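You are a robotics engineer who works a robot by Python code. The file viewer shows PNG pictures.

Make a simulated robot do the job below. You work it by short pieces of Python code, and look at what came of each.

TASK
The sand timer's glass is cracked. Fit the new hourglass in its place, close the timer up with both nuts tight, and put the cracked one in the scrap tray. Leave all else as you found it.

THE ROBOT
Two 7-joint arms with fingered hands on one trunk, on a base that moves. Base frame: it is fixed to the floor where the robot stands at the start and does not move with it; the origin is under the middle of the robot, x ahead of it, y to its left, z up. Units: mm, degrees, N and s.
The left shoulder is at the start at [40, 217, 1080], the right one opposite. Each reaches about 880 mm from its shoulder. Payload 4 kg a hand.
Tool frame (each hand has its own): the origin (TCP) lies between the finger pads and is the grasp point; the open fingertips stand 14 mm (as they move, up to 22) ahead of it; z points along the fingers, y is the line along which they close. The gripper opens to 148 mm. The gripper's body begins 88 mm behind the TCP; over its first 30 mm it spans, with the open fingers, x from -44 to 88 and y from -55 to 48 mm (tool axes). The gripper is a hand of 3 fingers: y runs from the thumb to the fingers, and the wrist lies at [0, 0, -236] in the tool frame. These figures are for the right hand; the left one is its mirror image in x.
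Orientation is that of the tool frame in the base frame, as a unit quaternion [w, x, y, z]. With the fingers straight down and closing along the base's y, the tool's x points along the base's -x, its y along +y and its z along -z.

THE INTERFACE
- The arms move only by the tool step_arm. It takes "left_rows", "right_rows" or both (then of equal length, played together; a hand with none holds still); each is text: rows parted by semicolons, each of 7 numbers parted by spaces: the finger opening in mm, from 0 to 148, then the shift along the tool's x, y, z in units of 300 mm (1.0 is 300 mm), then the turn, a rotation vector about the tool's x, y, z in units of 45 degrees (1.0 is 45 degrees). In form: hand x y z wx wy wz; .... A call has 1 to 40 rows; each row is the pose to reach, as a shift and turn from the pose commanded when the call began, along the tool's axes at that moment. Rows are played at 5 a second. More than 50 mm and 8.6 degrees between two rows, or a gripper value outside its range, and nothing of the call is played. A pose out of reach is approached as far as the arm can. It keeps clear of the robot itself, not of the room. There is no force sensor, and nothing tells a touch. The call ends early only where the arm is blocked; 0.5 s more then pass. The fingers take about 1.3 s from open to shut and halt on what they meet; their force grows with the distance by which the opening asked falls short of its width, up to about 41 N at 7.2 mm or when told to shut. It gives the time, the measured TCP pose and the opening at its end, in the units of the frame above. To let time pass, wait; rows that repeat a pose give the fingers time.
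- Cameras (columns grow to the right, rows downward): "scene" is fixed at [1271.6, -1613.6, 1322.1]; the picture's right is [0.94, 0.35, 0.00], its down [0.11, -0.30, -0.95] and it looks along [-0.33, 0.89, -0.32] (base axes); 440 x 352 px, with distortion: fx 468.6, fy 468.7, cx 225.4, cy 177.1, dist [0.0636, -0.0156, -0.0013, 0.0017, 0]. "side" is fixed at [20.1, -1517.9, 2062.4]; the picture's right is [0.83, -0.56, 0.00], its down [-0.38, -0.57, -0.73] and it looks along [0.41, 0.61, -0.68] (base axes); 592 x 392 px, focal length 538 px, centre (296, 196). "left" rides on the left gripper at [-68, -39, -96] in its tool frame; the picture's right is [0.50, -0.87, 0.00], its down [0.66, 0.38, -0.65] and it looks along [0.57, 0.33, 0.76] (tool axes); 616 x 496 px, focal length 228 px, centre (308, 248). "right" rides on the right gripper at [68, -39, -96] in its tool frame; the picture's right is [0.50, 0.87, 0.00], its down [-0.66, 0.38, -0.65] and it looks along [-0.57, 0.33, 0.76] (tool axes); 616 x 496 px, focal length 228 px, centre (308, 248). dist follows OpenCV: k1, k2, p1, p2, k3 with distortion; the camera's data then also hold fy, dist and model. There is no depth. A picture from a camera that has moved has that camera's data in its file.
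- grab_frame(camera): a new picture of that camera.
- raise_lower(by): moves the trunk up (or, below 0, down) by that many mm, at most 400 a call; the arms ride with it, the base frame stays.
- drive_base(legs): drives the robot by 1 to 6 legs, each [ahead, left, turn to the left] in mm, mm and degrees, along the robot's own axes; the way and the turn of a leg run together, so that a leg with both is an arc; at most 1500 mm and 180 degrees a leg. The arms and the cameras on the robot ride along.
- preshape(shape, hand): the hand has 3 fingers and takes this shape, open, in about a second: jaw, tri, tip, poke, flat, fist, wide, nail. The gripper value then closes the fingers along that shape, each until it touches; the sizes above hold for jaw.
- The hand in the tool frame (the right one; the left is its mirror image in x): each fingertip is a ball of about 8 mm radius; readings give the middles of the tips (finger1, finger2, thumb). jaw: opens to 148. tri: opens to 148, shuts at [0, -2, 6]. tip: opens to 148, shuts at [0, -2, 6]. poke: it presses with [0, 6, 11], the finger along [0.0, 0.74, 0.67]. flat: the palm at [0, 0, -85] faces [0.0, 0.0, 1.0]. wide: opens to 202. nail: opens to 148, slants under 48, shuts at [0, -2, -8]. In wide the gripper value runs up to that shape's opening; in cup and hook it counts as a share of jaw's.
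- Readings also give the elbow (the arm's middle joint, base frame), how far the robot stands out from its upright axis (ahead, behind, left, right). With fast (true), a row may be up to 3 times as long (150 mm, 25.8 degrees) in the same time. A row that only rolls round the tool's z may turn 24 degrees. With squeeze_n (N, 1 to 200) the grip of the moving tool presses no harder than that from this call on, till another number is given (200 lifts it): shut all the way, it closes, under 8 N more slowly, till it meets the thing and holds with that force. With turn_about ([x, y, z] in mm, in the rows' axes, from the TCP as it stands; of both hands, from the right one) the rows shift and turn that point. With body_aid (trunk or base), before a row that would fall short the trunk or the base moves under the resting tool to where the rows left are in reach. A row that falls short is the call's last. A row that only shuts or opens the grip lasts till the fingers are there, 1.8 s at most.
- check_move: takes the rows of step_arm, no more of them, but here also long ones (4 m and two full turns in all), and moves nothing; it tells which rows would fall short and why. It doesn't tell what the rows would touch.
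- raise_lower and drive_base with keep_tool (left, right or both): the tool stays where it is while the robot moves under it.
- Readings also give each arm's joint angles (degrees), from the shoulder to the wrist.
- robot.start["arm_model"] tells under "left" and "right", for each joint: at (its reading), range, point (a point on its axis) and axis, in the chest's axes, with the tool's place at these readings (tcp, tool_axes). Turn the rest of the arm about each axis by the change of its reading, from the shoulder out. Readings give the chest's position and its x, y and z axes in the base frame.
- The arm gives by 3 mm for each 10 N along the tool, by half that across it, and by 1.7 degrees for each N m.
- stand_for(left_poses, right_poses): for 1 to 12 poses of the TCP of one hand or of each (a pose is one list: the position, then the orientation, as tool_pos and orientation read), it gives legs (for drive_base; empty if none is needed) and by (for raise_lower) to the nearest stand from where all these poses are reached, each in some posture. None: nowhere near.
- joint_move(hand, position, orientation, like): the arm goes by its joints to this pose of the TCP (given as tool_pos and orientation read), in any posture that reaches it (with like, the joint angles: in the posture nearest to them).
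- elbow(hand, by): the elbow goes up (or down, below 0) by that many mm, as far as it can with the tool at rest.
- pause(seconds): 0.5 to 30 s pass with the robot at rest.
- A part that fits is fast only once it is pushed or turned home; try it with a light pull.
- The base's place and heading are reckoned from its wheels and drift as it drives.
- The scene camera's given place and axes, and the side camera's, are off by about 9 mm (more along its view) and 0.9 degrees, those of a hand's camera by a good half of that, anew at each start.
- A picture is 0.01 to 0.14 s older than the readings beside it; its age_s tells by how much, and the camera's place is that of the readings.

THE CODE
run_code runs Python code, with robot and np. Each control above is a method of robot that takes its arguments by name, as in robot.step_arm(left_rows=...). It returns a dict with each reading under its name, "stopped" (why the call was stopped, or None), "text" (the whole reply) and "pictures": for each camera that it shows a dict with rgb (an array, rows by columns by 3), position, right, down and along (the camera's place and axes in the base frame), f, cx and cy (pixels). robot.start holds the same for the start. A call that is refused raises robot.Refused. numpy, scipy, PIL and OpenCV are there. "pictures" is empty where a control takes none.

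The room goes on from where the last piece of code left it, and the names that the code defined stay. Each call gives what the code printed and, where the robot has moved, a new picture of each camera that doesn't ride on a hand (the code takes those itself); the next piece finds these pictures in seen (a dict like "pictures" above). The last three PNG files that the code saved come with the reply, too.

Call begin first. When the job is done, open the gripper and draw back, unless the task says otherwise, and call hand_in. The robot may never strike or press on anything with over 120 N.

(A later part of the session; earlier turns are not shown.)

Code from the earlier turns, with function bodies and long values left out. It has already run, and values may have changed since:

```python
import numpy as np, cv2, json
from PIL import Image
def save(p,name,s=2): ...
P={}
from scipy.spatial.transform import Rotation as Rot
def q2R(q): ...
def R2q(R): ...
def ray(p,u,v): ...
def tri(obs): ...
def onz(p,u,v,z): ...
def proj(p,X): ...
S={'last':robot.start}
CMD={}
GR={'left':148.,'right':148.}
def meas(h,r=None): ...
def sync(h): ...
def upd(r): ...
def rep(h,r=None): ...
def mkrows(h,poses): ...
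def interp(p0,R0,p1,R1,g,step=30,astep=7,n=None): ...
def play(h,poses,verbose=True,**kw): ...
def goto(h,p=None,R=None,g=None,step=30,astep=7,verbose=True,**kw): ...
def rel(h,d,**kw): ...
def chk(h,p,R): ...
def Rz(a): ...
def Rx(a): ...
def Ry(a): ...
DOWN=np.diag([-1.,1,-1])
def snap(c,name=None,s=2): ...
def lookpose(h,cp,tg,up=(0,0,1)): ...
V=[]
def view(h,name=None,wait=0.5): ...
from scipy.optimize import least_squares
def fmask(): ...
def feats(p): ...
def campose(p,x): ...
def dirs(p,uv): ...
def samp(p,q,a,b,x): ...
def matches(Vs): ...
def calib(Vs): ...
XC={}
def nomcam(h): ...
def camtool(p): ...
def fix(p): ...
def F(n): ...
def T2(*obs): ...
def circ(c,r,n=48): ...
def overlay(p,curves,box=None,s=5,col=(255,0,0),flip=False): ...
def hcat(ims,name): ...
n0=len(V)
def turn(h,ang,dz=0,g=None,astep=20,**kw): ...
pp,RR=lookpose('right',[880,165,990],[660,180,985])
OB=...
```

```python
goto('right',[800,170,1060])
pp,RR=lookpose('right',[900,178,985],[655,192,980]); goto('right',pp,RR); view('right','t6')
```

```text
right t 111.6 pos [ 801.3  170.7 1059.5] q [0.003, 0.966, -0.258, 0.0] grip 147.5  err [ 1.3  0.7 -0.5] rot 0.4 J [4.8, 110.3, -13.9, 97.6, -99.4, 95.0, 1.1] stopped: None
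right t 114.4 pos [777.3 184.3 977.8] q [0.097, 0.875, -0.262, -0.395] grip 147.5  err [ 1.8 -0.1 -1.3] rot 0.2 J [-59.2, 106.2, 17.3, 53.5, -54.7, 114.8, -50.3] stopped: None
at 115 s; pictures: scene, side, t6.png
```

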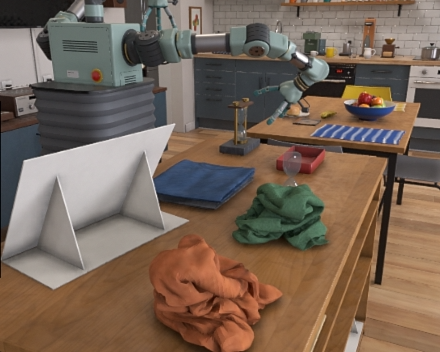

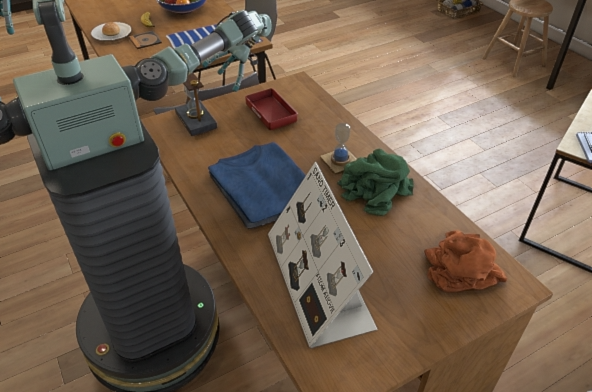

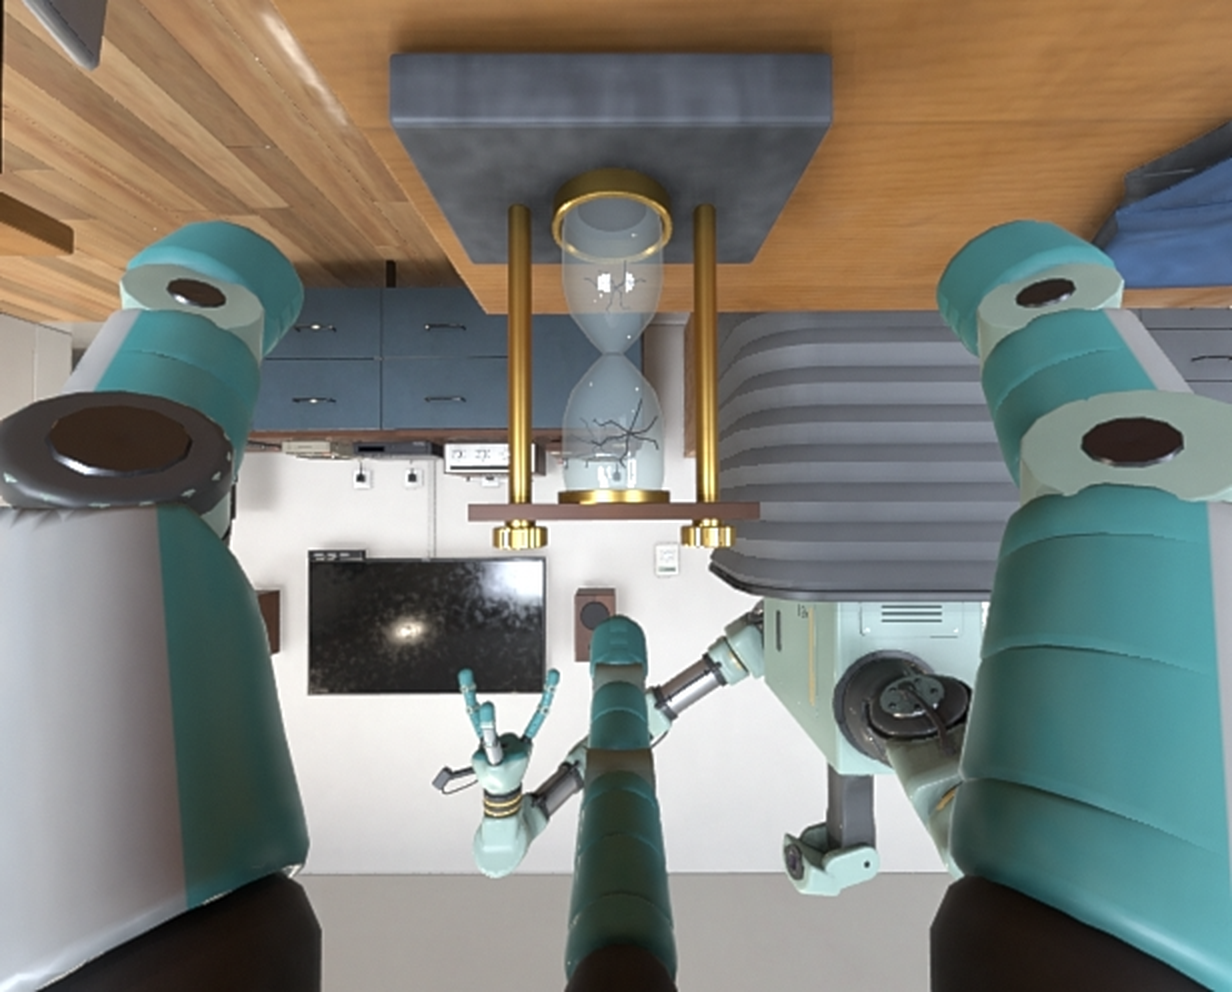

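```python
def crop(p,box,s=6,flip=False):
    im=Image.fromarray(p['rgb']).crop(box);im=im.resize((im.width*s,im.height*s),Image.BICUBIC)
    return im.rotate(180) if flip else im
crop(P['t6'],(220,230,395,285),7).save('z.png')
OB['b1'].append(('t6',831,124));OB['b4'].append(('t6',390,122));OB['b2'].append(('t6',754,263))
OB['p1'].append(('t6',760,519));OB['p4'].append(('t6',468,520))
OBP={'c1':[('a1',390,174),('a2',660,310),('a3',683,242),('a4',711,350),('a5',536,322),('a6',665,110),('a7',560,175)],
'c2':[('a1',291,239),('a2',621,432),('a3',708,392),('a4',562,374),('a5',485,137),('a6',719,276),('a7',726,279)],
'c3':[('a2',497,404),('a4',515,206),('a5',675,91)],
'c4':[('a2',510,271),('a3',523,290),('a4',704,165),('a5',689,297),('a6',465,208),('a7',482,318)],
'nk':[('a6',603,361),('a7',597,404),('a5',592,255),('a4',625,328)]}
V1=V[:9];V2=V[9:10]+V[n0:]
M1=matches(V1);M2=matches(V2)
def fixx(p,x):
    o,C=campose(p,x);q=dict(position=o,f=p['f'],cx=p['cx'],cy=p['cy']);q['right'],q['down'],q['along']=C.T;return q
def tri0(obs):
    A=np.zeros((3,3));b=np.zeros(3)
    for p,u,v in obs:
        o,d=ray(p,u,v);M=np.eye(3)-np.outer(d,d);A+=M;b+=M@o
    return np.linalg.solve(A,b)
def res(x):
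    out=[0.4*samp(V1[i],V1[j],a,b,x) for i,j,a,b in M1]+[0.4*samp(V2[i],V2[j],a,b,x) for i,j,a,b in M2]
    for o in list(OB.values())+list(OBP.values()):
        ob=[(fixx(P[n],x),u/2,v/2) for n,u,v in o];X=tri0(ob)
        out+= [proj(p,X)-[u,v] for p,u,v in ob]
    return np.concatenate(out)
s=least_squares(res,XC['right'],loss='soft_l1',f_scale=0.3);print(s.x.round(2),np.median(np.abs(s.fun[-150:])))
XC['right']=s.x
for k,o in {**OB,**OBP}.items(): print(k,T2(*o))
```

```text
[-1.22  2.16 10.61 -0.13  0.1  -0.22] 0.33675253696875984
A (array([ 650.6,  143.7, 1005.2]), [0.3, 0.5, 0.2, 0.5, 0.3])
B (array([ 656.4,  241. , 1005.4]), [0.4, 0.9, 0.6, 0.5, 0.6])
p1 (array([678.1, 124.2, 991.1]), [1.1, 1.1, 0.3, 1.5, 0.4, 1.3])
p2 (array([620.8, 127.6, 990.9]), [0.9, 1.0, 0.1, 0.4, 0.5])
p3 (array([628.4, 260.4, 991. ]), [0.6, 0.1, 0.2, 0.5])
p4 (array([685.9, 256.6, 992. ]), [1.4, 1.1, 0.6, 0.6, 1.1])
b1 (array([701.7, 100. , 829.8]), [1.2, 0.8, 0.4, 0.8, 0.9])
b2 (array([594.6, 106.2, 830. ]), [2.2, 0.4, 0.5, 2.3])
b3 (array([605.2, 284. , 830.6]), [0.6, 0.3, 0.7])
b4 (array([712.2, 278.6, 828.9]), [0.2, 0.2, 0.2])
c1 (array([ 942.8, -262.1,  803.8]), [0.6, 1.3, 1.0, 0.3, 2.0, 0.3, 0.6])
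c2 (array([1051. , -271.5,  805. ]), [1.3, 0.8, 1.0, 0.7, 0.5, 0.8, 0.3])
c3 (array([1042.8, -380.1,  803.4]), [1.0, 1.2, 0.2])
c4 (array([ 933.8, -371.3,  806.7]), [1.0, 0.4, 0.2, 0.4, 0.7, 0.7])
nk (array([ 992.5, -321.4,  880.3]), [0.6, 0.5, 0.1, 0.1])
at 115 s; pictures: z.png
```

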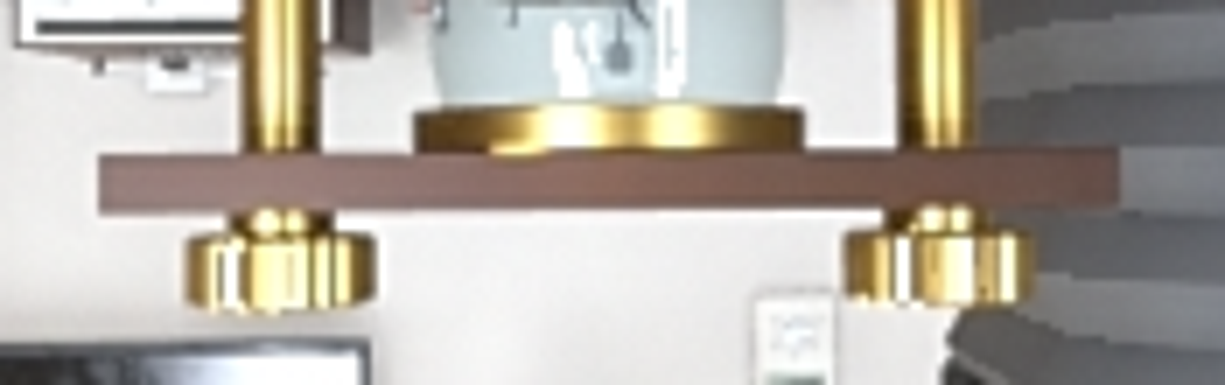

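```python
H='right'
def Y(a): return Rz(a)@DOWN
def yaw_of(R): return np.degrees(np.arctan2(-R[1,0],-R[0,0]))
def truth(name=None,wait=0.5):
    p=view(H,name,wait); t,R=camtool(p); return p,t,R
def servo(tp,R=None,g=None,n=2,tol=0.35,step=25,name=None):
    tp=np.array(tp,float);R=CMD[H][1] if R is None else R
    goto(H,tp,R,g,step=step,verbose=False)
    for i in range(n+1):
        p,t,Rt=truth()
        e=t-tp; er=Rot.from_matrix(Rt@R.T).as_rotvec(degrees=True)
        if np.abs(e).max()<tol or i==n or np.abs(e).max()>6: break
        CMD[H]=(t,CMD[H][1] if np.linalg.norm(er)<0.5 else Rt); goto(H,tp,R,verbose=False)
    print('servo err',e.round(2),er.round(2),'J',S['last'][H+'_joint angles'],'it',i)
    if name: P[name]=p;save(p,name+'.png')
    return p
NA=np.array([650.6,143.7,1005.2]);NB=np.array([656.4,241.0,1005.3])
goto(H,[800,170,1060],Y(150))
goto(H,[650.6,143.7,1060],Y(150))
turn(H,-120)
p=servo([NA[0],NA[1],1030],Y(30),g=50,name='n1')
print(S['last']['text'])
```

```text
right t 116.8 pos [ 800.8  168.6 1058.9] q [0.003, 0.966, -0.258, 0.001] grip 147.5  err [ 0.8 -1.4 -1.1] rot 0.4 J [6.7, 107.7, -13.2, 97.6, -103.4, 98.4, 0.6] stopped: None
right t 118.7 pos [ 652.4  142.3 1057.4] q [0.001, 0.966, -0.259, 0.002] grip 147.5  err [ 1.8 -1.4 -2.6] rot 0.3 J [6.1, 106.9, -3.7, 128.0, -105.6, 98.5, 32.7] stopped: None
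right t 120.8 pos [ 652.1  142.3 1058.7] q [-0.001, -0.261, 0.965, -0.003] grip 147.5  err [ 1.5 -1.4 -1.3] rot 0.5 J [5.5, 97.7, 5.0, 127.6, -115.5, 114.9, 147.1] stopped: None
servo err [ 0.87 -1.14  0.51] [-0.35  0.11  0.11] J [3.7, 94.8, 3.3, 128.3, -119.1, 113.3, 148.5] it 2
t: 125.7
left_tool_pos: [182.1, 397.6, 1269.7]
left_orientation: [-0.001, -0.691, 0.723, 0.001]
left_grip_width: 147.9
left_shape: jaw
left_fingertips: [[-71.4, 40.6, 6.2], [70.7, 40.9, 6.4], [0.2, -82.3, 5.7]]
left_joint angles: [125.9, 7.8, -102.7, 57.3, -102.9, 129.6, -87.2]
left_elbow: [-13.7, 209.1, 1425.2]
right_tool_pos: [651.7, 144.5, 1030.4]
right_orientation: [-0.001, -0.261, 0.965, -0.003]
right_grip_width: 49.9
right_shape: tri
right_fingertips: [[28.5, 17.3, 6.4], [-27.0, 16.4, 5.6], [-0.7, -32.8, 5.7]]
right_joint angles: [3.7, 94.8, 3.3, 128.3, -119.1, 113.3, 148.5]
right_elbow: [786.5, -100.0, 1249.5]
trunk travel left (down, up): [-390.0, 115.0]
robot x, y, heading: [204.5, -141.7, 87.4]
stands out: [632.0, 276.0, 310.0, 654.0]
chest position: [207.1, -138.2, 1218.9]
chest axes: [[0.0458, 0.9989, -0.0037], [-0.9989, 0.0458, 0.0019], [0.0021, 0.0036, 1.0]]
at 126 s; pictures: scene, side, n1.png
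```

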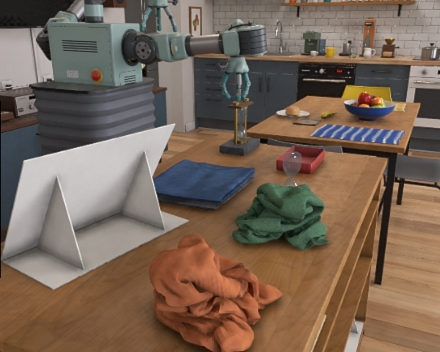

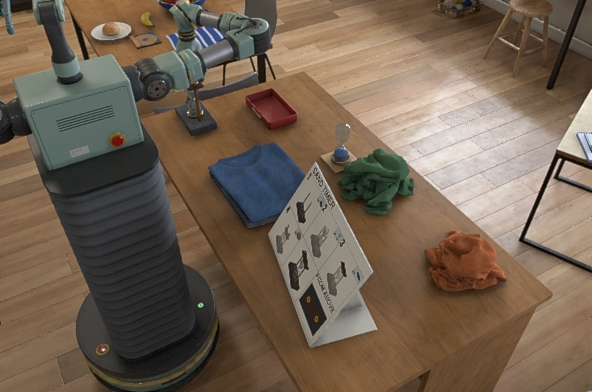

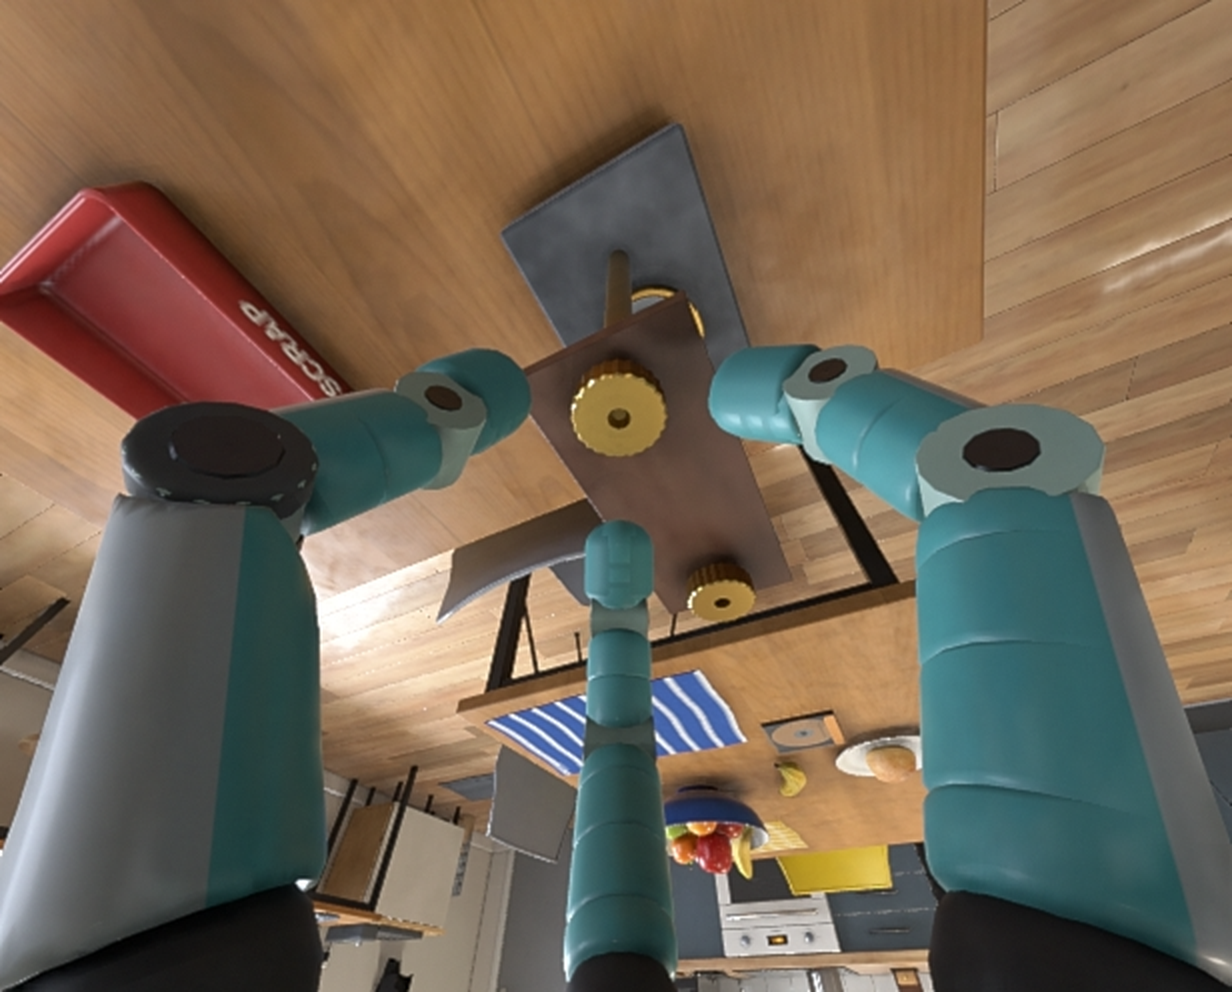

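```python
for p in V[-3:]:
    print((camtool(p)[0]-[NA[0],NA[1],1030]).round(2),(p['tool'][0]-[NA[0],NA[1],1030]).round(2),proj(fix(p),NA).round(2))
hcat([overlay(fix(p),[circ(NA,14),circ(NA,3,16)],box=(275,170,345,240),s=6) for p in V[-3:]],'ov.png')
def shift(p,q,box):
    a=cv2.cvtColor(p['rgb'],cv2.COLOR_RGB2GRAY).astype(np.float32);b=cv2.cvtColor(q['rgb'],cv2.COLOR_RGB2GRAY).astype(np.float32)
    x0,y0,x1,y1=box;W=np.array([[1,0,x0],[0,1,y0]],np.float32)
    cc,W=cv2.findTransformECC(a[y0:y1,x0:x1],b,W,cv2.MOTION_TRANSLATION,(3,100,1e-5),None,3)
    return (W[:,2]-[x0,y0]).round(2),round(cc,3)
print(shift(V[-3],V[-2],(280,175,340,235)),shift(V[-3],V[-1],(280,175,340,235)))
```

```text
[-0.23 -2.38 -3.64] [ 0.9 -2.3 -2. ] [311.31 216.42]
[0.62 0.02 1.2 ] [1.3 1.4 2.1] [310.48 208.25]
[ 0.87 -1.14  0.51] [1.1 0.8 0.4] [311.77 210.19]
(array([-1.32, -7.71]), 0.922) (array([-2.09, -7.3 ]), 0.921)
at 126 s; pictures: ov.png
```

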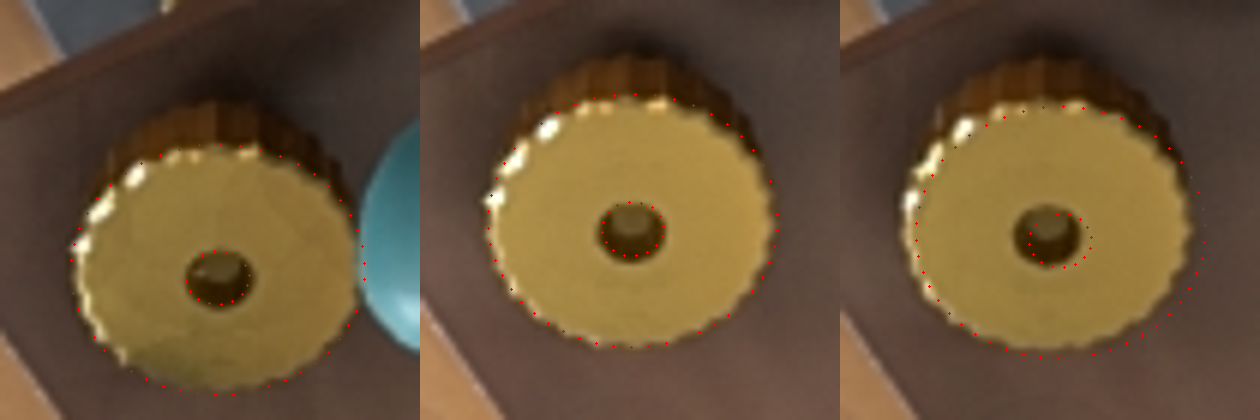

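```python
from scipy.ndimage import map_coordinates, gaussian_filter
def projN(p,X):
    d=np.asarray(X,float)-p['position'];z=d@p['along']
    return np.c_[p['cx']+p['f']*(d@p['right'])/z,p['cy']+p['f']*(d@p['down'])/z]
def lum(p):
    a=p['rgb'].astype(float); return gaussian_filter(0.5*a[...,0]+0.5*a[...,1]+0.0*a[...,2],0.6)
def samp_im(I,uv): return map_coordinates(I,[uv[...,1]-0.5,uv[...,0]-0.5],order=1,mode='nearest')
RN,RHo=13.75,3.2
def fitnut(p,X0,free=False,zw=1.0,search=5,show=False,R_=None):
    q=fix(p);I=lum(p);X=np.array(X0,float);t=np.linspace(0,2*np.pi,72,endpoint=False);U=np.c_[np.cos(t),np.sin(t),0*t]
    # coarse search on the bore and rim contrast
    best=None
    for dx in np.arange(-search,search+.1,0.5):
        for dy in np.arange(-search,search+.1,0.5):
            c=X+[dx,dy,0];g=lambda r:samp_im(I,projN(q,c+r*U[::3]))
            sc=np.clip(g(RHo+1.2)-g(RHo-1.0),-60,60).mean()+np.clip(g(RN-1.2)-g(RN+1.2),-60,60).mean()
            if best is None or sc>best[0]: best=(sc,c)
    X=best[1];rr=[RN,RHo]
    for it in range(3):
        E=[]
        for k,(r,sg) in enumerate([(rr[0],-1),(rr[1],1)]):
            ds=np.linspace(-1.5,1.5,31)
            uv=projN(q,(X+U[:,None,:]*(r+ds)[None,:,None]).reshape(-1,3)).reshape(72,31,2)
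            pr=samp_im(I,uv);gr=sg*(pr[:,6:]-pr[:,:-6]);j=gr.argmax(1);w=gr.max(1)
            ok=(j>0)&(j<24)&(w>8)
            gg=np.clip(gr-0.6*w[:,None],0,None);jm=(gg*np.arange(25)).sum(1)/(gg.sum(1)+1e-9)
            pts=projN(q,X+U*(r+ds[3]+0.1*jm)[:,None]);E.append(pts[ok])
        def f(x):
            out=[]
            for k,pts in enumerate(E):
                d=dirs(q,pts)@np.array([q['right'],q['down'],q['along']]);W=q['position']+d*((x[2]-q['position'][2])/d[:,2])[:,None]
                out.append(np.linalg.norm(W[:,:2]-x[:2],axis=1)-x[3+k])
            if free: out.append([(x[3]-RN)*100,(x[4]-RHo)*1,(x[2]-X0[2])*0.01])
            else: out.append([(x[2]-X0[2])*100,(x[3]-RN)*0.01,(x[4]-RHo)*0.01])
            return np.concatenate(out)
        s=least_squares(f,[*X,*rr],loss='soft_l1',f_scale=0.15);X=s.x[:3];rr=list(s.x[3:])
    return X,np.round(rr,2),round(float(np.median(np.abs(s.fun))),2),[len(e) for e in E]
for p in V[n0:n0+6]+V[-3:]:
    a=fitnut(p,NA);print('A',a[0].round(2),a[1:],end=' | ');a=fitnut(p,NB);print('B',a[0].round(2),a[1:])
```

```text
A [ 650.41  144.33 1005.2 ] (array([13.69,  3.21]), 0.12, [72, 57]) | B [ 655.87  241.7  1005.3 ] (array([13.68,  2.89]), 0.14, [69, 71])
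A [ 651.27  144.05 1005.2 ] (array([13.82,  3.29]), 0.17, [61, 72]) | B [ 656.94  240.95 1005.3 ] (array([13.49,  3.28]), 0.11, [72, 56])
A [ 651.07  143.73 1005.2 ] (array([13.75,  3.36]), 0.1, [72, 72]) | B [ 656.88  241.48 1005.3 ] (array([13.79,  3.09]), 0.2, [72, 72])
A [ 650.55  143.14 1005.2 ] (array([14.21,  3.2 ]), 0.11, [47, 72]) | B [ 656.32  240.42 1005.3 ] (array([13.5 ,  3.35]), 0.09, [72, 72])
A [ 651.06  144.89 1005.2 ] (array([14.  ,  3.19]), 0.07, [48, 72]) | B [ 656.74  241.57 1005.3 ] (array([13.51,  3.3 ]), 0.06, [72, 72])
A [ 650.52  143.78 1005.2 ] (array([13.73,  3.28]), 0.09, [67, 72]) | B [ 656.24  240.92 1005.3 ] (array([13.68,  3.22]), 0.09, [72, 72])
A [ 650.56  143.73 1005.2 ] (array([13.59,  3.27]), 0.12, [64, 72]) | B [ 656.37  240.53 1005.3 ] (array([13.86,  2.96]), 0.24, [66, 72])
A [ 650.94  143.85 1005.2 ] (array([13.7 ,  3.31]), 0.1, [72, 72]) | B [ 656.78  241.44 1005.3 ] (array([14.3 ,  2.99]), 0.11, [54, 72])
A [ 651.47  142.42 1005.2 ] (array([13.72,  3.31]), 0.12, [72, 72]) | B [ 657.39  240.38 1005.3 ] (array([14.22,  3.06]), 0.14, [55, 72])
at 126 s; pictures: none, as the robot has not moved
```

```python
def seenut(X0,name=None,wait=0.5,**kw):
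    p=view(H,name,wait);t,R=camtool(p);X,rr,md,n=fitnut(p,X0,**kw)
    Xf=fitnut(p,X,free=True,search=0)[0]
    print('nut',X.round(2),'rel',(X-t).round(2),'r',rr,md,n,'| free rel',(Xf-t).round(2),'| tcp',t.round(2),'read',p['tool'][0],'grip',S['last'][H+'_grip_width'])
    return p,X,t
def center(X0,zt,n=3,tol=0.3,name=None):
    for i in range(n):
        p,X,t=seenut(X0,name);d=X-t;tz=0.6*t[2]+0.4*(p['tool'][0][2]-1.0)
        e=np.array([d[0],d[1],zt-tz])
        if np.abs(e[:2]).max()<tol and abs(e[2])<0.7: break
        if np.abs(e).max()>5: print('big error',e);break
        if i<n-1: rel(H,e*[1,1,0.8],verbose=False)
    return p,X,t
NA=np.array([650.9,143.8,1005.2]);NB=np.array([656.6,241.0,1005.3])
rel(H,[0,0.5,-20],step=8)
p,X,t=center(NA,1010,name='n2')
```

```text
right t 126.7 pos [ 651.3  145.3 1011.1] q [-0.001, -0.261, 0.965, -0.003] grip 49.9  err [0.7 1.1 1.1] rot 0.5 J [3.1, 92.9, 1.3, 128.8, -121.6, 112.1, 149.5] stopped: None
nut [ 650.42  144.25 1005.2 ] rel [ 0.81 -0.26 -5.49] r [13.75  3.3 ] 0.11 [72, 72] | free rel [ 0.8  -0.28 -5.47] | tcp [ 649.61  144.52 1010.69] read [ 651.3  145.4 1011.1] grip 49.9
nut [ 650.86  143.51 1005.2 ] rel [-0.49 -0.15 -5.31] r [13.79  3.34] 0.11 [72, 72] | free rel [-0.59 -0.35 -5.01] | tcp [ 651.34  143.66 1010.51] read [ 651.7  144.9 1011.1] grip 49.9
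nut [ 651.45  145.24 1005.2 ] rel [ 0.43 -0.26 -4.71] r [13.76  3.34] 0.09 [72, 72] | free rel [ 0.39 -0.33 -4.62] | tcp [ 651.02  145.51 1009.91] read [ 651.2  144.9 1010.4] grip 49.9
at 129 s; pictures: scene, side, n2.png
```

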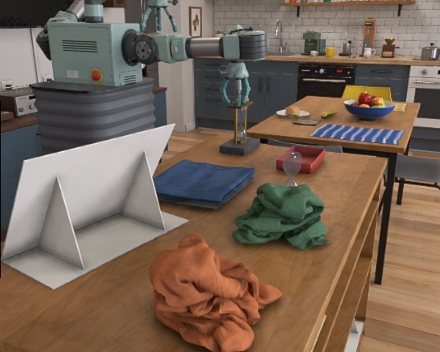

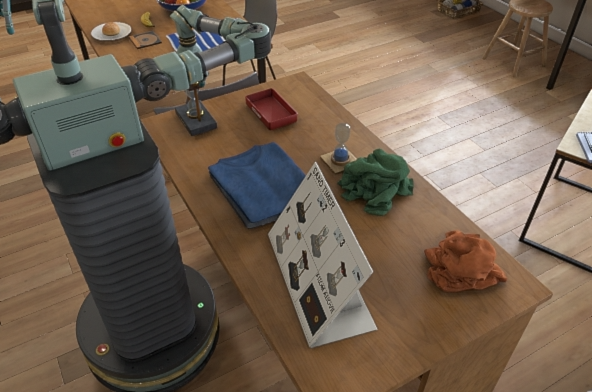

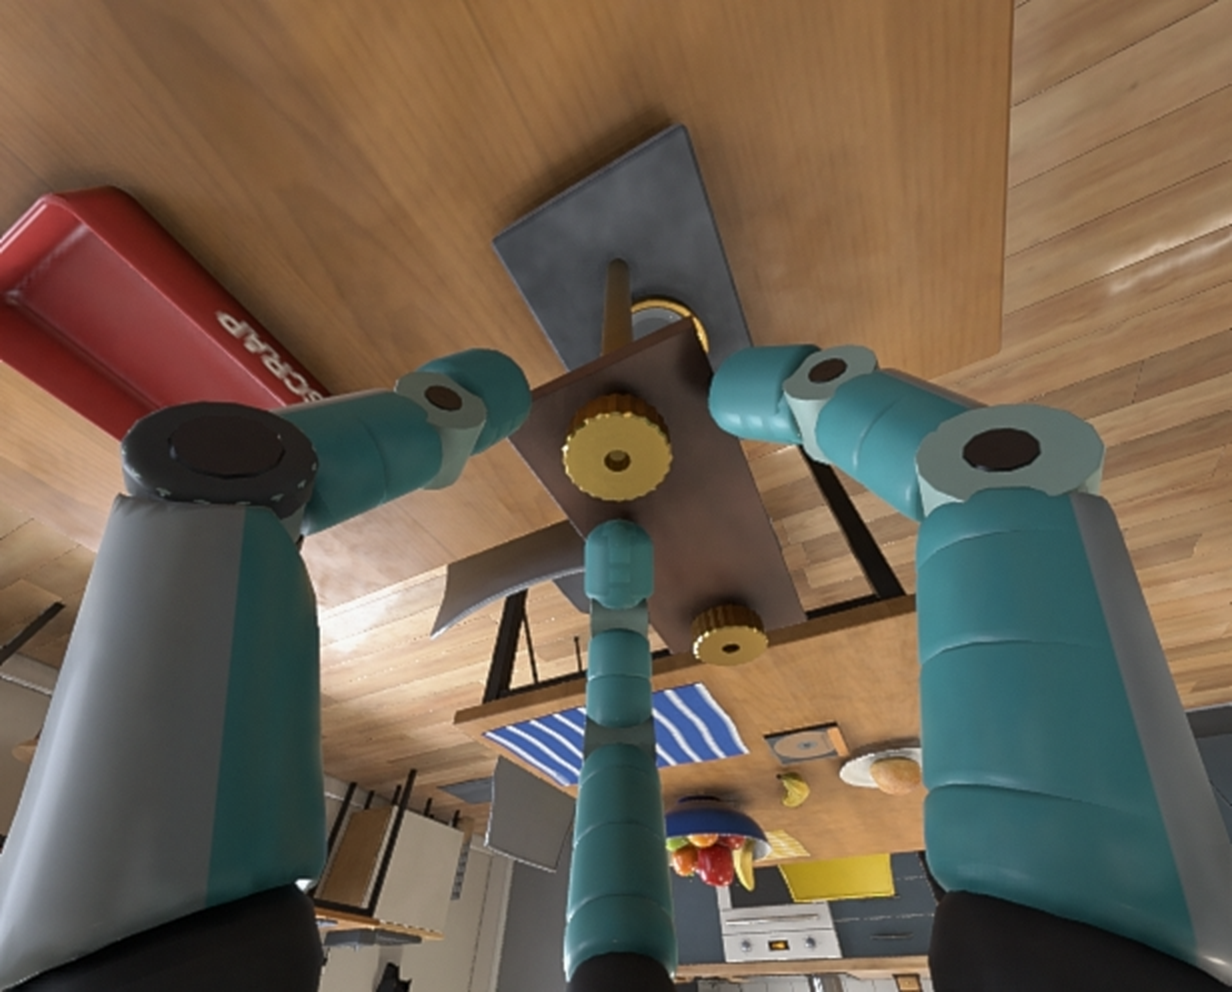

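```python
rel(H,[0.2,-0.2,-3],verbose=False)
p,X,t=seenut(NA)
r=goto(H,g=0,squeeze_n=20); print(r[H+'_fingertips'])
p,X,t=seenut(NA,'n3',wait=0.8); print(S['last'][H+'_fingertips'])
```

```text
nut [ 651.73  143.19 1005.2 ] rel [-0.29 -0.3  -1.42] r [13.65  3.32] 0.11 [72, 72] | free rel [-0.07  0.08 -2.  ] | tcp [ 652.02  143.49 1006.62] read [ 651.8  144.  1007.9] grip 50.0
right t 132.5 pos [ 652.   146.  1006.8] q [-0.001, -0.261, 0.965, -0.003] grip 23.2  err [0.9 2.4 0.4] rot 0.5 J [5.7, 92.3, -1.7, 128.8, -122.4, 112.2, 149.3] stopped: None
[[15.9, 10.0, 4.7], [-14.3, 9.4, 4.3], [0.2, -18.1, 4.6]]
nut [ 650.31  145.14 1005.2 ] rel [-0.65 -0.34 -1.09] r [13.53  3.32] 0.08 [64, 72] | free rel [-0.14  0.57 -2.46] | tcp [ 650.96  145.48 1006.29] read [ 652.   146.  1006.9] grip 23.2
[[15.9, 10.0, 4.7], [-14.3, 9.4, 4.3], [0.1, -18.3, 5.4]]
at 133 s; pictures: scene, side, n3.png
```

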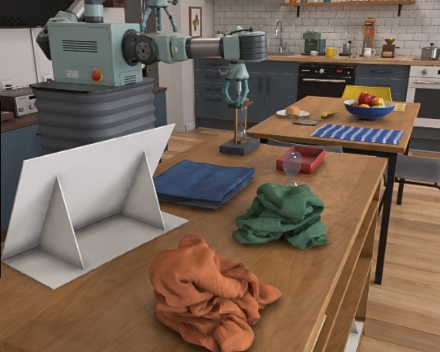

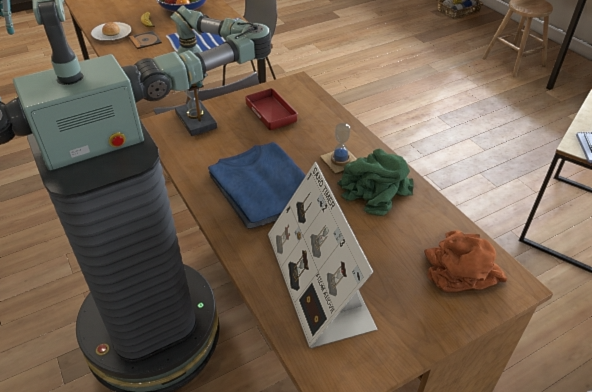

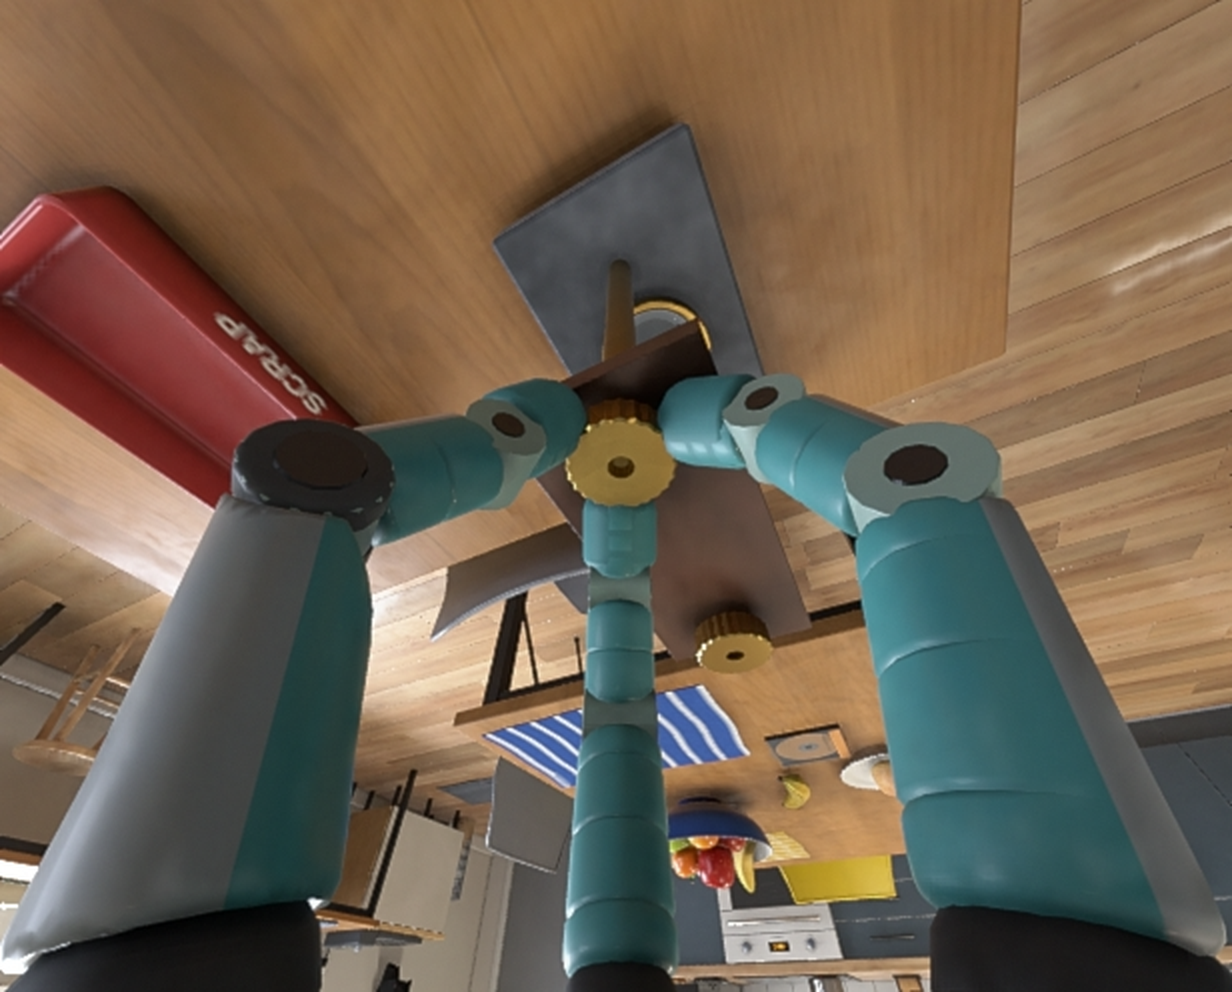

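```python
turn(H,20,astep=5)
p,X,t=seenut(NA,'n4'); print(S['last'][H+'_fingertips'], 'yaw',yaw_of(camtool(p)[1]))
print('B',fitnut(p,NB,search=10))
hcat([crop(P[n],(270,185,350,265),7) for n in ['n3','n4']],'z.png')
```

```text
right t 134.6 pos [ 651.9  145.9 1006.9] q [-0.001, -0.421, 0.907, 0.0] grip 22.5  err [0.8 2.3 0.5] rot 0.2 J [6.2, 95.2, -5.0, 129.0, -118.9, 106.2, 132.2] stopped: None
nut [ 651.42  144.67 1005.2 ] rel [-0.48  0.3  -1.84] r [13.61  3.35] 0.11 [61, 72] | free rel [-0.39  0.83 -2.55] | tcp [ 651.9   144.37 1007.04] read [ 651.8  145.9 1006.9] grip 22.5
[[15.9, 10.0, 4.7], [-14.3, 9.4, 4.3], [0.5, -18.1, 5.3]] yaw 49.76817371422407
B (array([ 658.54270177,  242.98262713, 1005.3000011 ]), array([14.53,  4.42]), 0.09, [29, 22])
at 135 s; pictures: scene, side, n4.png, z.png
```

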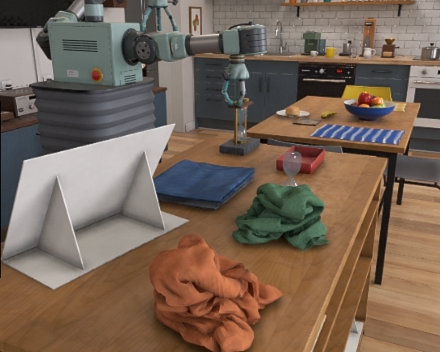

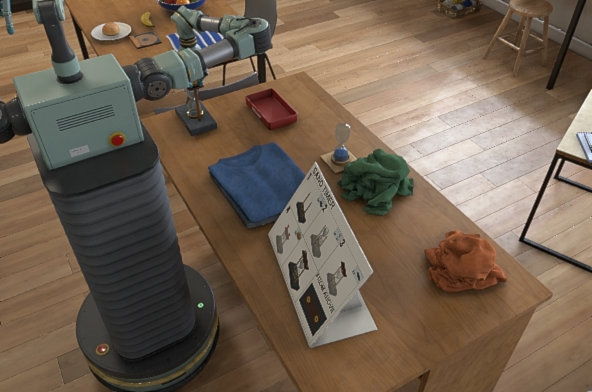

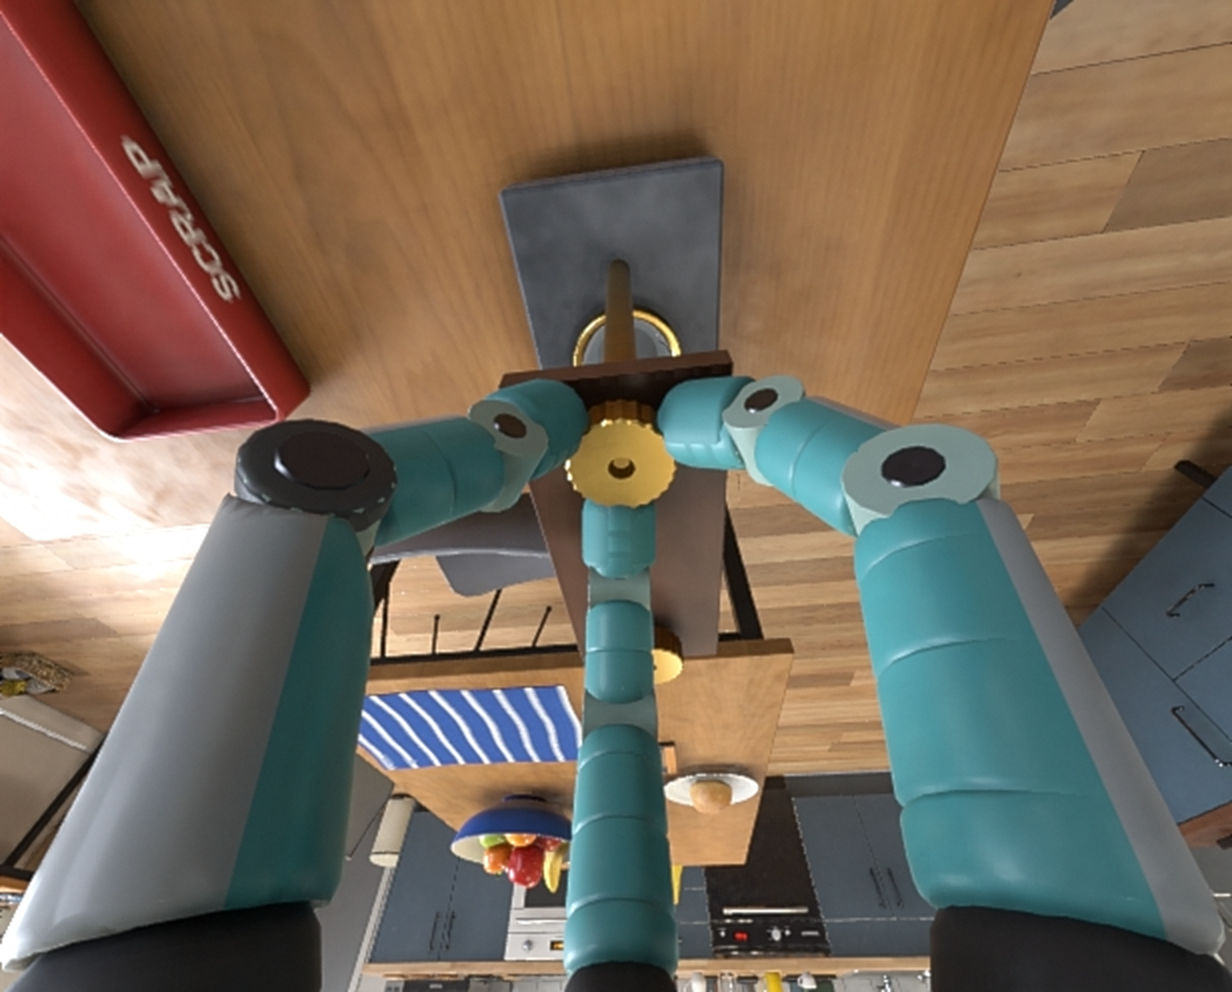

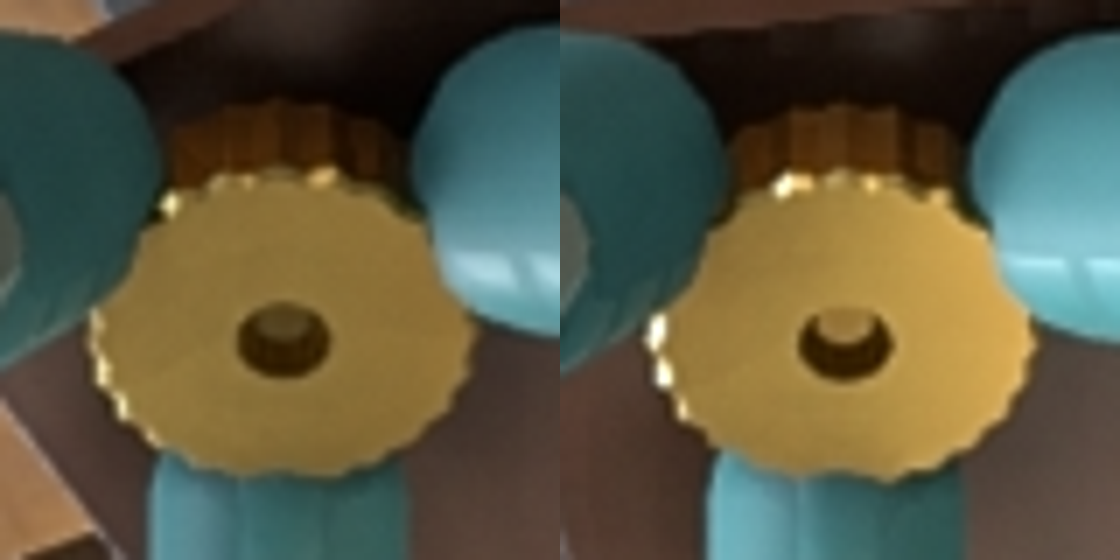

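```python
def rimprof(p,X):
    q=fix(p);I=lum(p);t=np.linspace(0,2*np.pi,360,endpoint=False);U=np.c_[np.cos(t),np.sin(t),0*t]
    a=np.mean([samp_im(I,projN(q,X+U*r)) for r in [13.3,13.6,13.9]],0)
    a=a-gaussian_filter(a,8,mode='wrap');return t,np.clip(a,-12,12)
def tooth(p,X,n=None):
    t,a=rimprof(p,X);Fq=np.fft.rfft(a)
    if n is None: n=10+np.argmax(np.abs(Fq[10:60]))
    return int(n),round(float((-np.degrees(np.angle(Fq[n]))/n)%(360/n)),1),round(float(np.abs(Fq[n])/180),1)
for p in V[n0:n0+6]+V[-7:]:
    X=fitnut(p,NA)[0];print(tooth(p,X),round(yaw_of(camtool(p)[1]),1))
for k in range(4):
    turn(H,5,verbose=False);p=view(H);X=fitnut(p,NA)[0];print(tooth(p,X),round(yaw_of(camtool(p)[1]),1))
```

```text
(24, 2.8, 9.2) 87.0
(24, 2.2, 4.4) 150.2
(24, 2.0, 7.4) 30.4
(16, 18.9, 4.0) -149.9
(18, 17.8, 3.4) -90.0
(24, 2.5, 6.1) -29.9
(24, 2.0, 7.0) 30.1
(24, 2.1, 8.6) 30.2
(24, 2.0, 7.6) 30.1
(24, 2.0, 8.3) 30.2
(24, 1.9, 8.5) 30.2
(24, 2.0, 4.6) 30.1
(24, 4.9, 5.2) 49.8
(24, 10.7, 5.7) 54.7
(24, 1.2, 6.0) 59.8
(24, 8.4, 6.9) 65.4
(24, 12.7, 6.6) 70.3
at 140 s; pictures: scene, side
```

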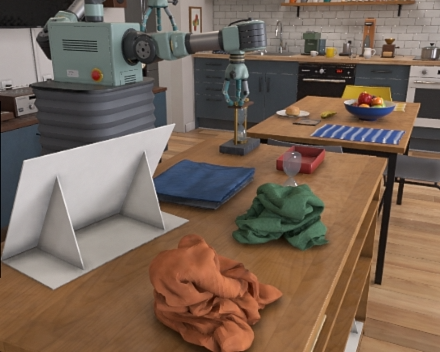

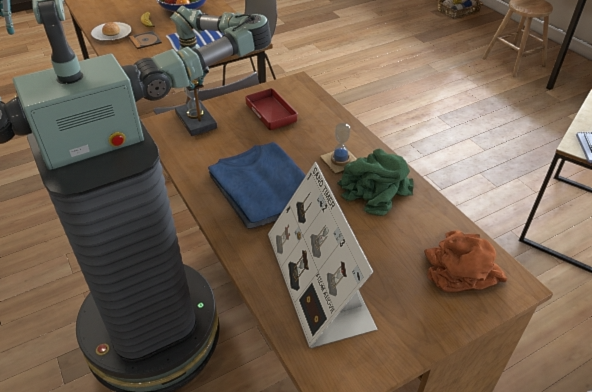

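```python
print('B tight phase',[tooth(p,fitnut(p,NB)[0],24) for p in V[n0:n0+6]])
TA=40
for k in range(3):
    turn(H,87,dz=0.4,astep=15,verbose=False);TA+=87
    p,X,t=seenut(NA,'n5'); Xf=fitnut(p,X,free=True,search=0)[0]; print(TA,'free z',Xf.round(2),tooth(p,Xf,24),S['last'][H+'_joint angles'])
```

```text
B tight phase [(24, 2.5, 4.2), (24, 2.6, 9.3), (24, 2.2, 4.0), (24, 2.5, 11.8), (24, 2.1, 9.9), (24, 2.4, 8.0)]
nut [ 649.83  142.96 1005.2 ] rel [-1.52 -0.67 -3.04] r [13.79  3.42] 0.07 [53, 72] | free rel [-1.21 -0.63 -2.64] | tcp [ 651.35  143.63 1008.24] read [ 651.7  144.4 1007. ] grip 23.3
127 free z [ 650.14  143.   1005.6 ] (24, 6.5, 1.8) [0.4, 106.5, -8.4, 129.1, -107.4, 87.4, 31.5]
nut [ 651.47  142.47 1005.2 ] rel [ 0.54 -0.08 -2.02] r [14.13  3.36] 0.07 [37, 72] | free rel [0.36 1.85 0.49] | tcp [ 650.93  142.56 1007.22] read [ 651.4  143.6 1008.3] grip 23.4
214 free z [ 651.29  144.41 1007.71] (24, 7.7, 2.9) [-3.1, 113.4, -10.8, 129.0, -100.8, 76.6, -53.3]
nut [ 652.17  143.94 1005.2 ] rel [ 0.42  0.65 -2.31] r [13.81  3.34] 0.07 [58, 72] | free rel [ 0.07  0.64 -1.84] | tcp [ 651.75  143.28 1007.51] read [ 652.1  144.3 1007.1] grip 23.3
301 free z [ 651.82  143.92 1005.66] (24, 2.9, 4.8) [-5.3, 118.0, -12.5, 128.9, -96.6, 69.6, -139.2]
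at 147 s; pictures: scene, side, n5.png
```

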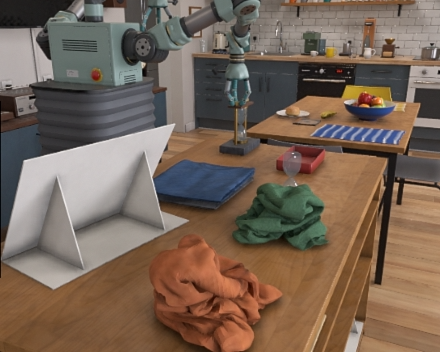

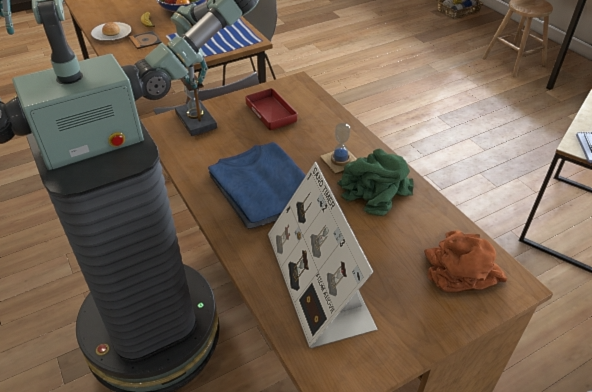

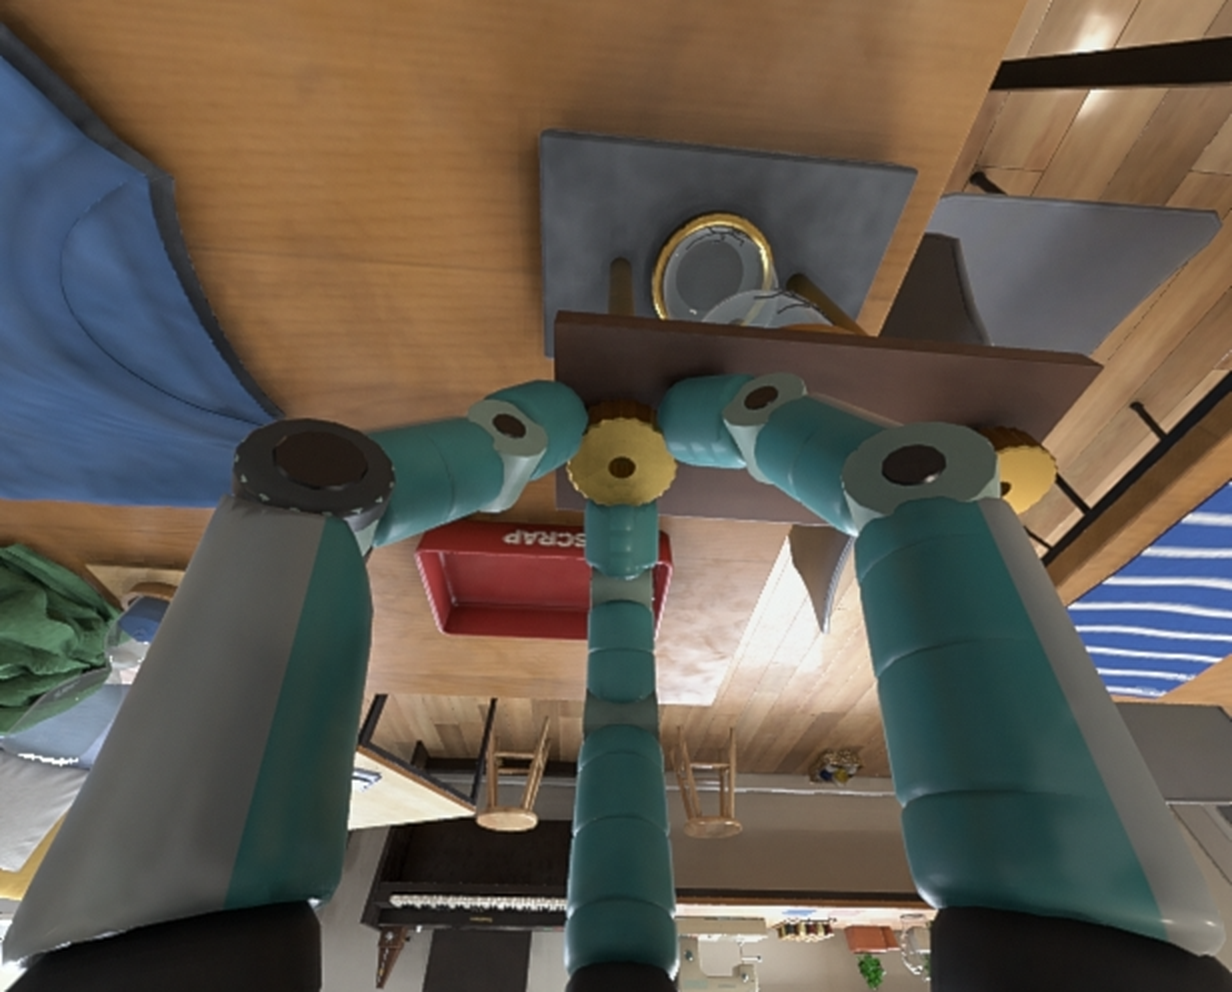

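```python
def nutfree(X0,name=None,wait=0.5):
    p=view(H,name,wait);t,R=camtool(p);X=fitnut(p,X0)[0]
    Xf,rr,md,n=fitnut(p,X,free=True,search=0)
    return p,Xf,t,md,n
def pull(N,d=3):
    p,X0,t0,md,n=nutfree(N); z0=p['tool'][0][2]
    rel(H,[0,0,d],verbose=False)
    p,X1,t1,md,n=nutfree(X0+[0,0,d/2],'pl'); z1=p['tool'][0][2]
    print('pull: tcp dz %.1f / %.1f, nut z %.1f -> %.1f, rel %s -> %s'%(t1[2]-t0[2],z1-z0,X0[2],X1[2],(X0-t0).round(1),(X1-t1).round(1)))
    return (X1[2]-X0[2])
def center2(N,zrel=-1.8,n=3,name=None,tol=0.45):
    for i in range(n):
        p,X,t,md,nn=nutfree(N,name);e=X-t-[0,0,zrel]
        if np.abs(e[:2]).max()<tol and abs(e[2])<0.8: break
        if np.abs(e).max()>5: print('big error',e);raise Exception('big error')
        if i<n-1: rel(H,e*0.8,verbose=False)
    print('centre: nut',X.round(2),'e',e.round(2),'md',md,nn,'tooth',tooth(p,X,24),'it',i)
    return X
pull(NA+[0,0,0.8]); rel(H,[0,0,-3],verbose=False)
goto(H,g=44,verbose=False)
turn(H,-315,astep=23)
X=center2(NA+[0,0,0.8],name='n6')
```

```text
pull: tcp dz 1.0 / 2.7, nut z 1005.6 -> 1005.4, rel [ 0.1  0.6 -1.9] -> [ 0.4  0.7 -3.1]
right t 153.7 pos [ 651.7  145.7 1008.4] q [0.001, -0.14, 0.99, -0.003] grip 44.5  err [0.6 2.1 0.8] rot 0.4 J [4.0, 91.0, 0.8, 128.7, -124.0, 114.1, 162.4] stopped: None
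centre: nut [ 650.8   143.53 1006.52] e [-0.68  1.71  0.58] md 0.1 [72, 72] tooth (24, 3.8, 8.3) it 2
at 157 s; pictures: scene, side, pl.png, n6.png
```

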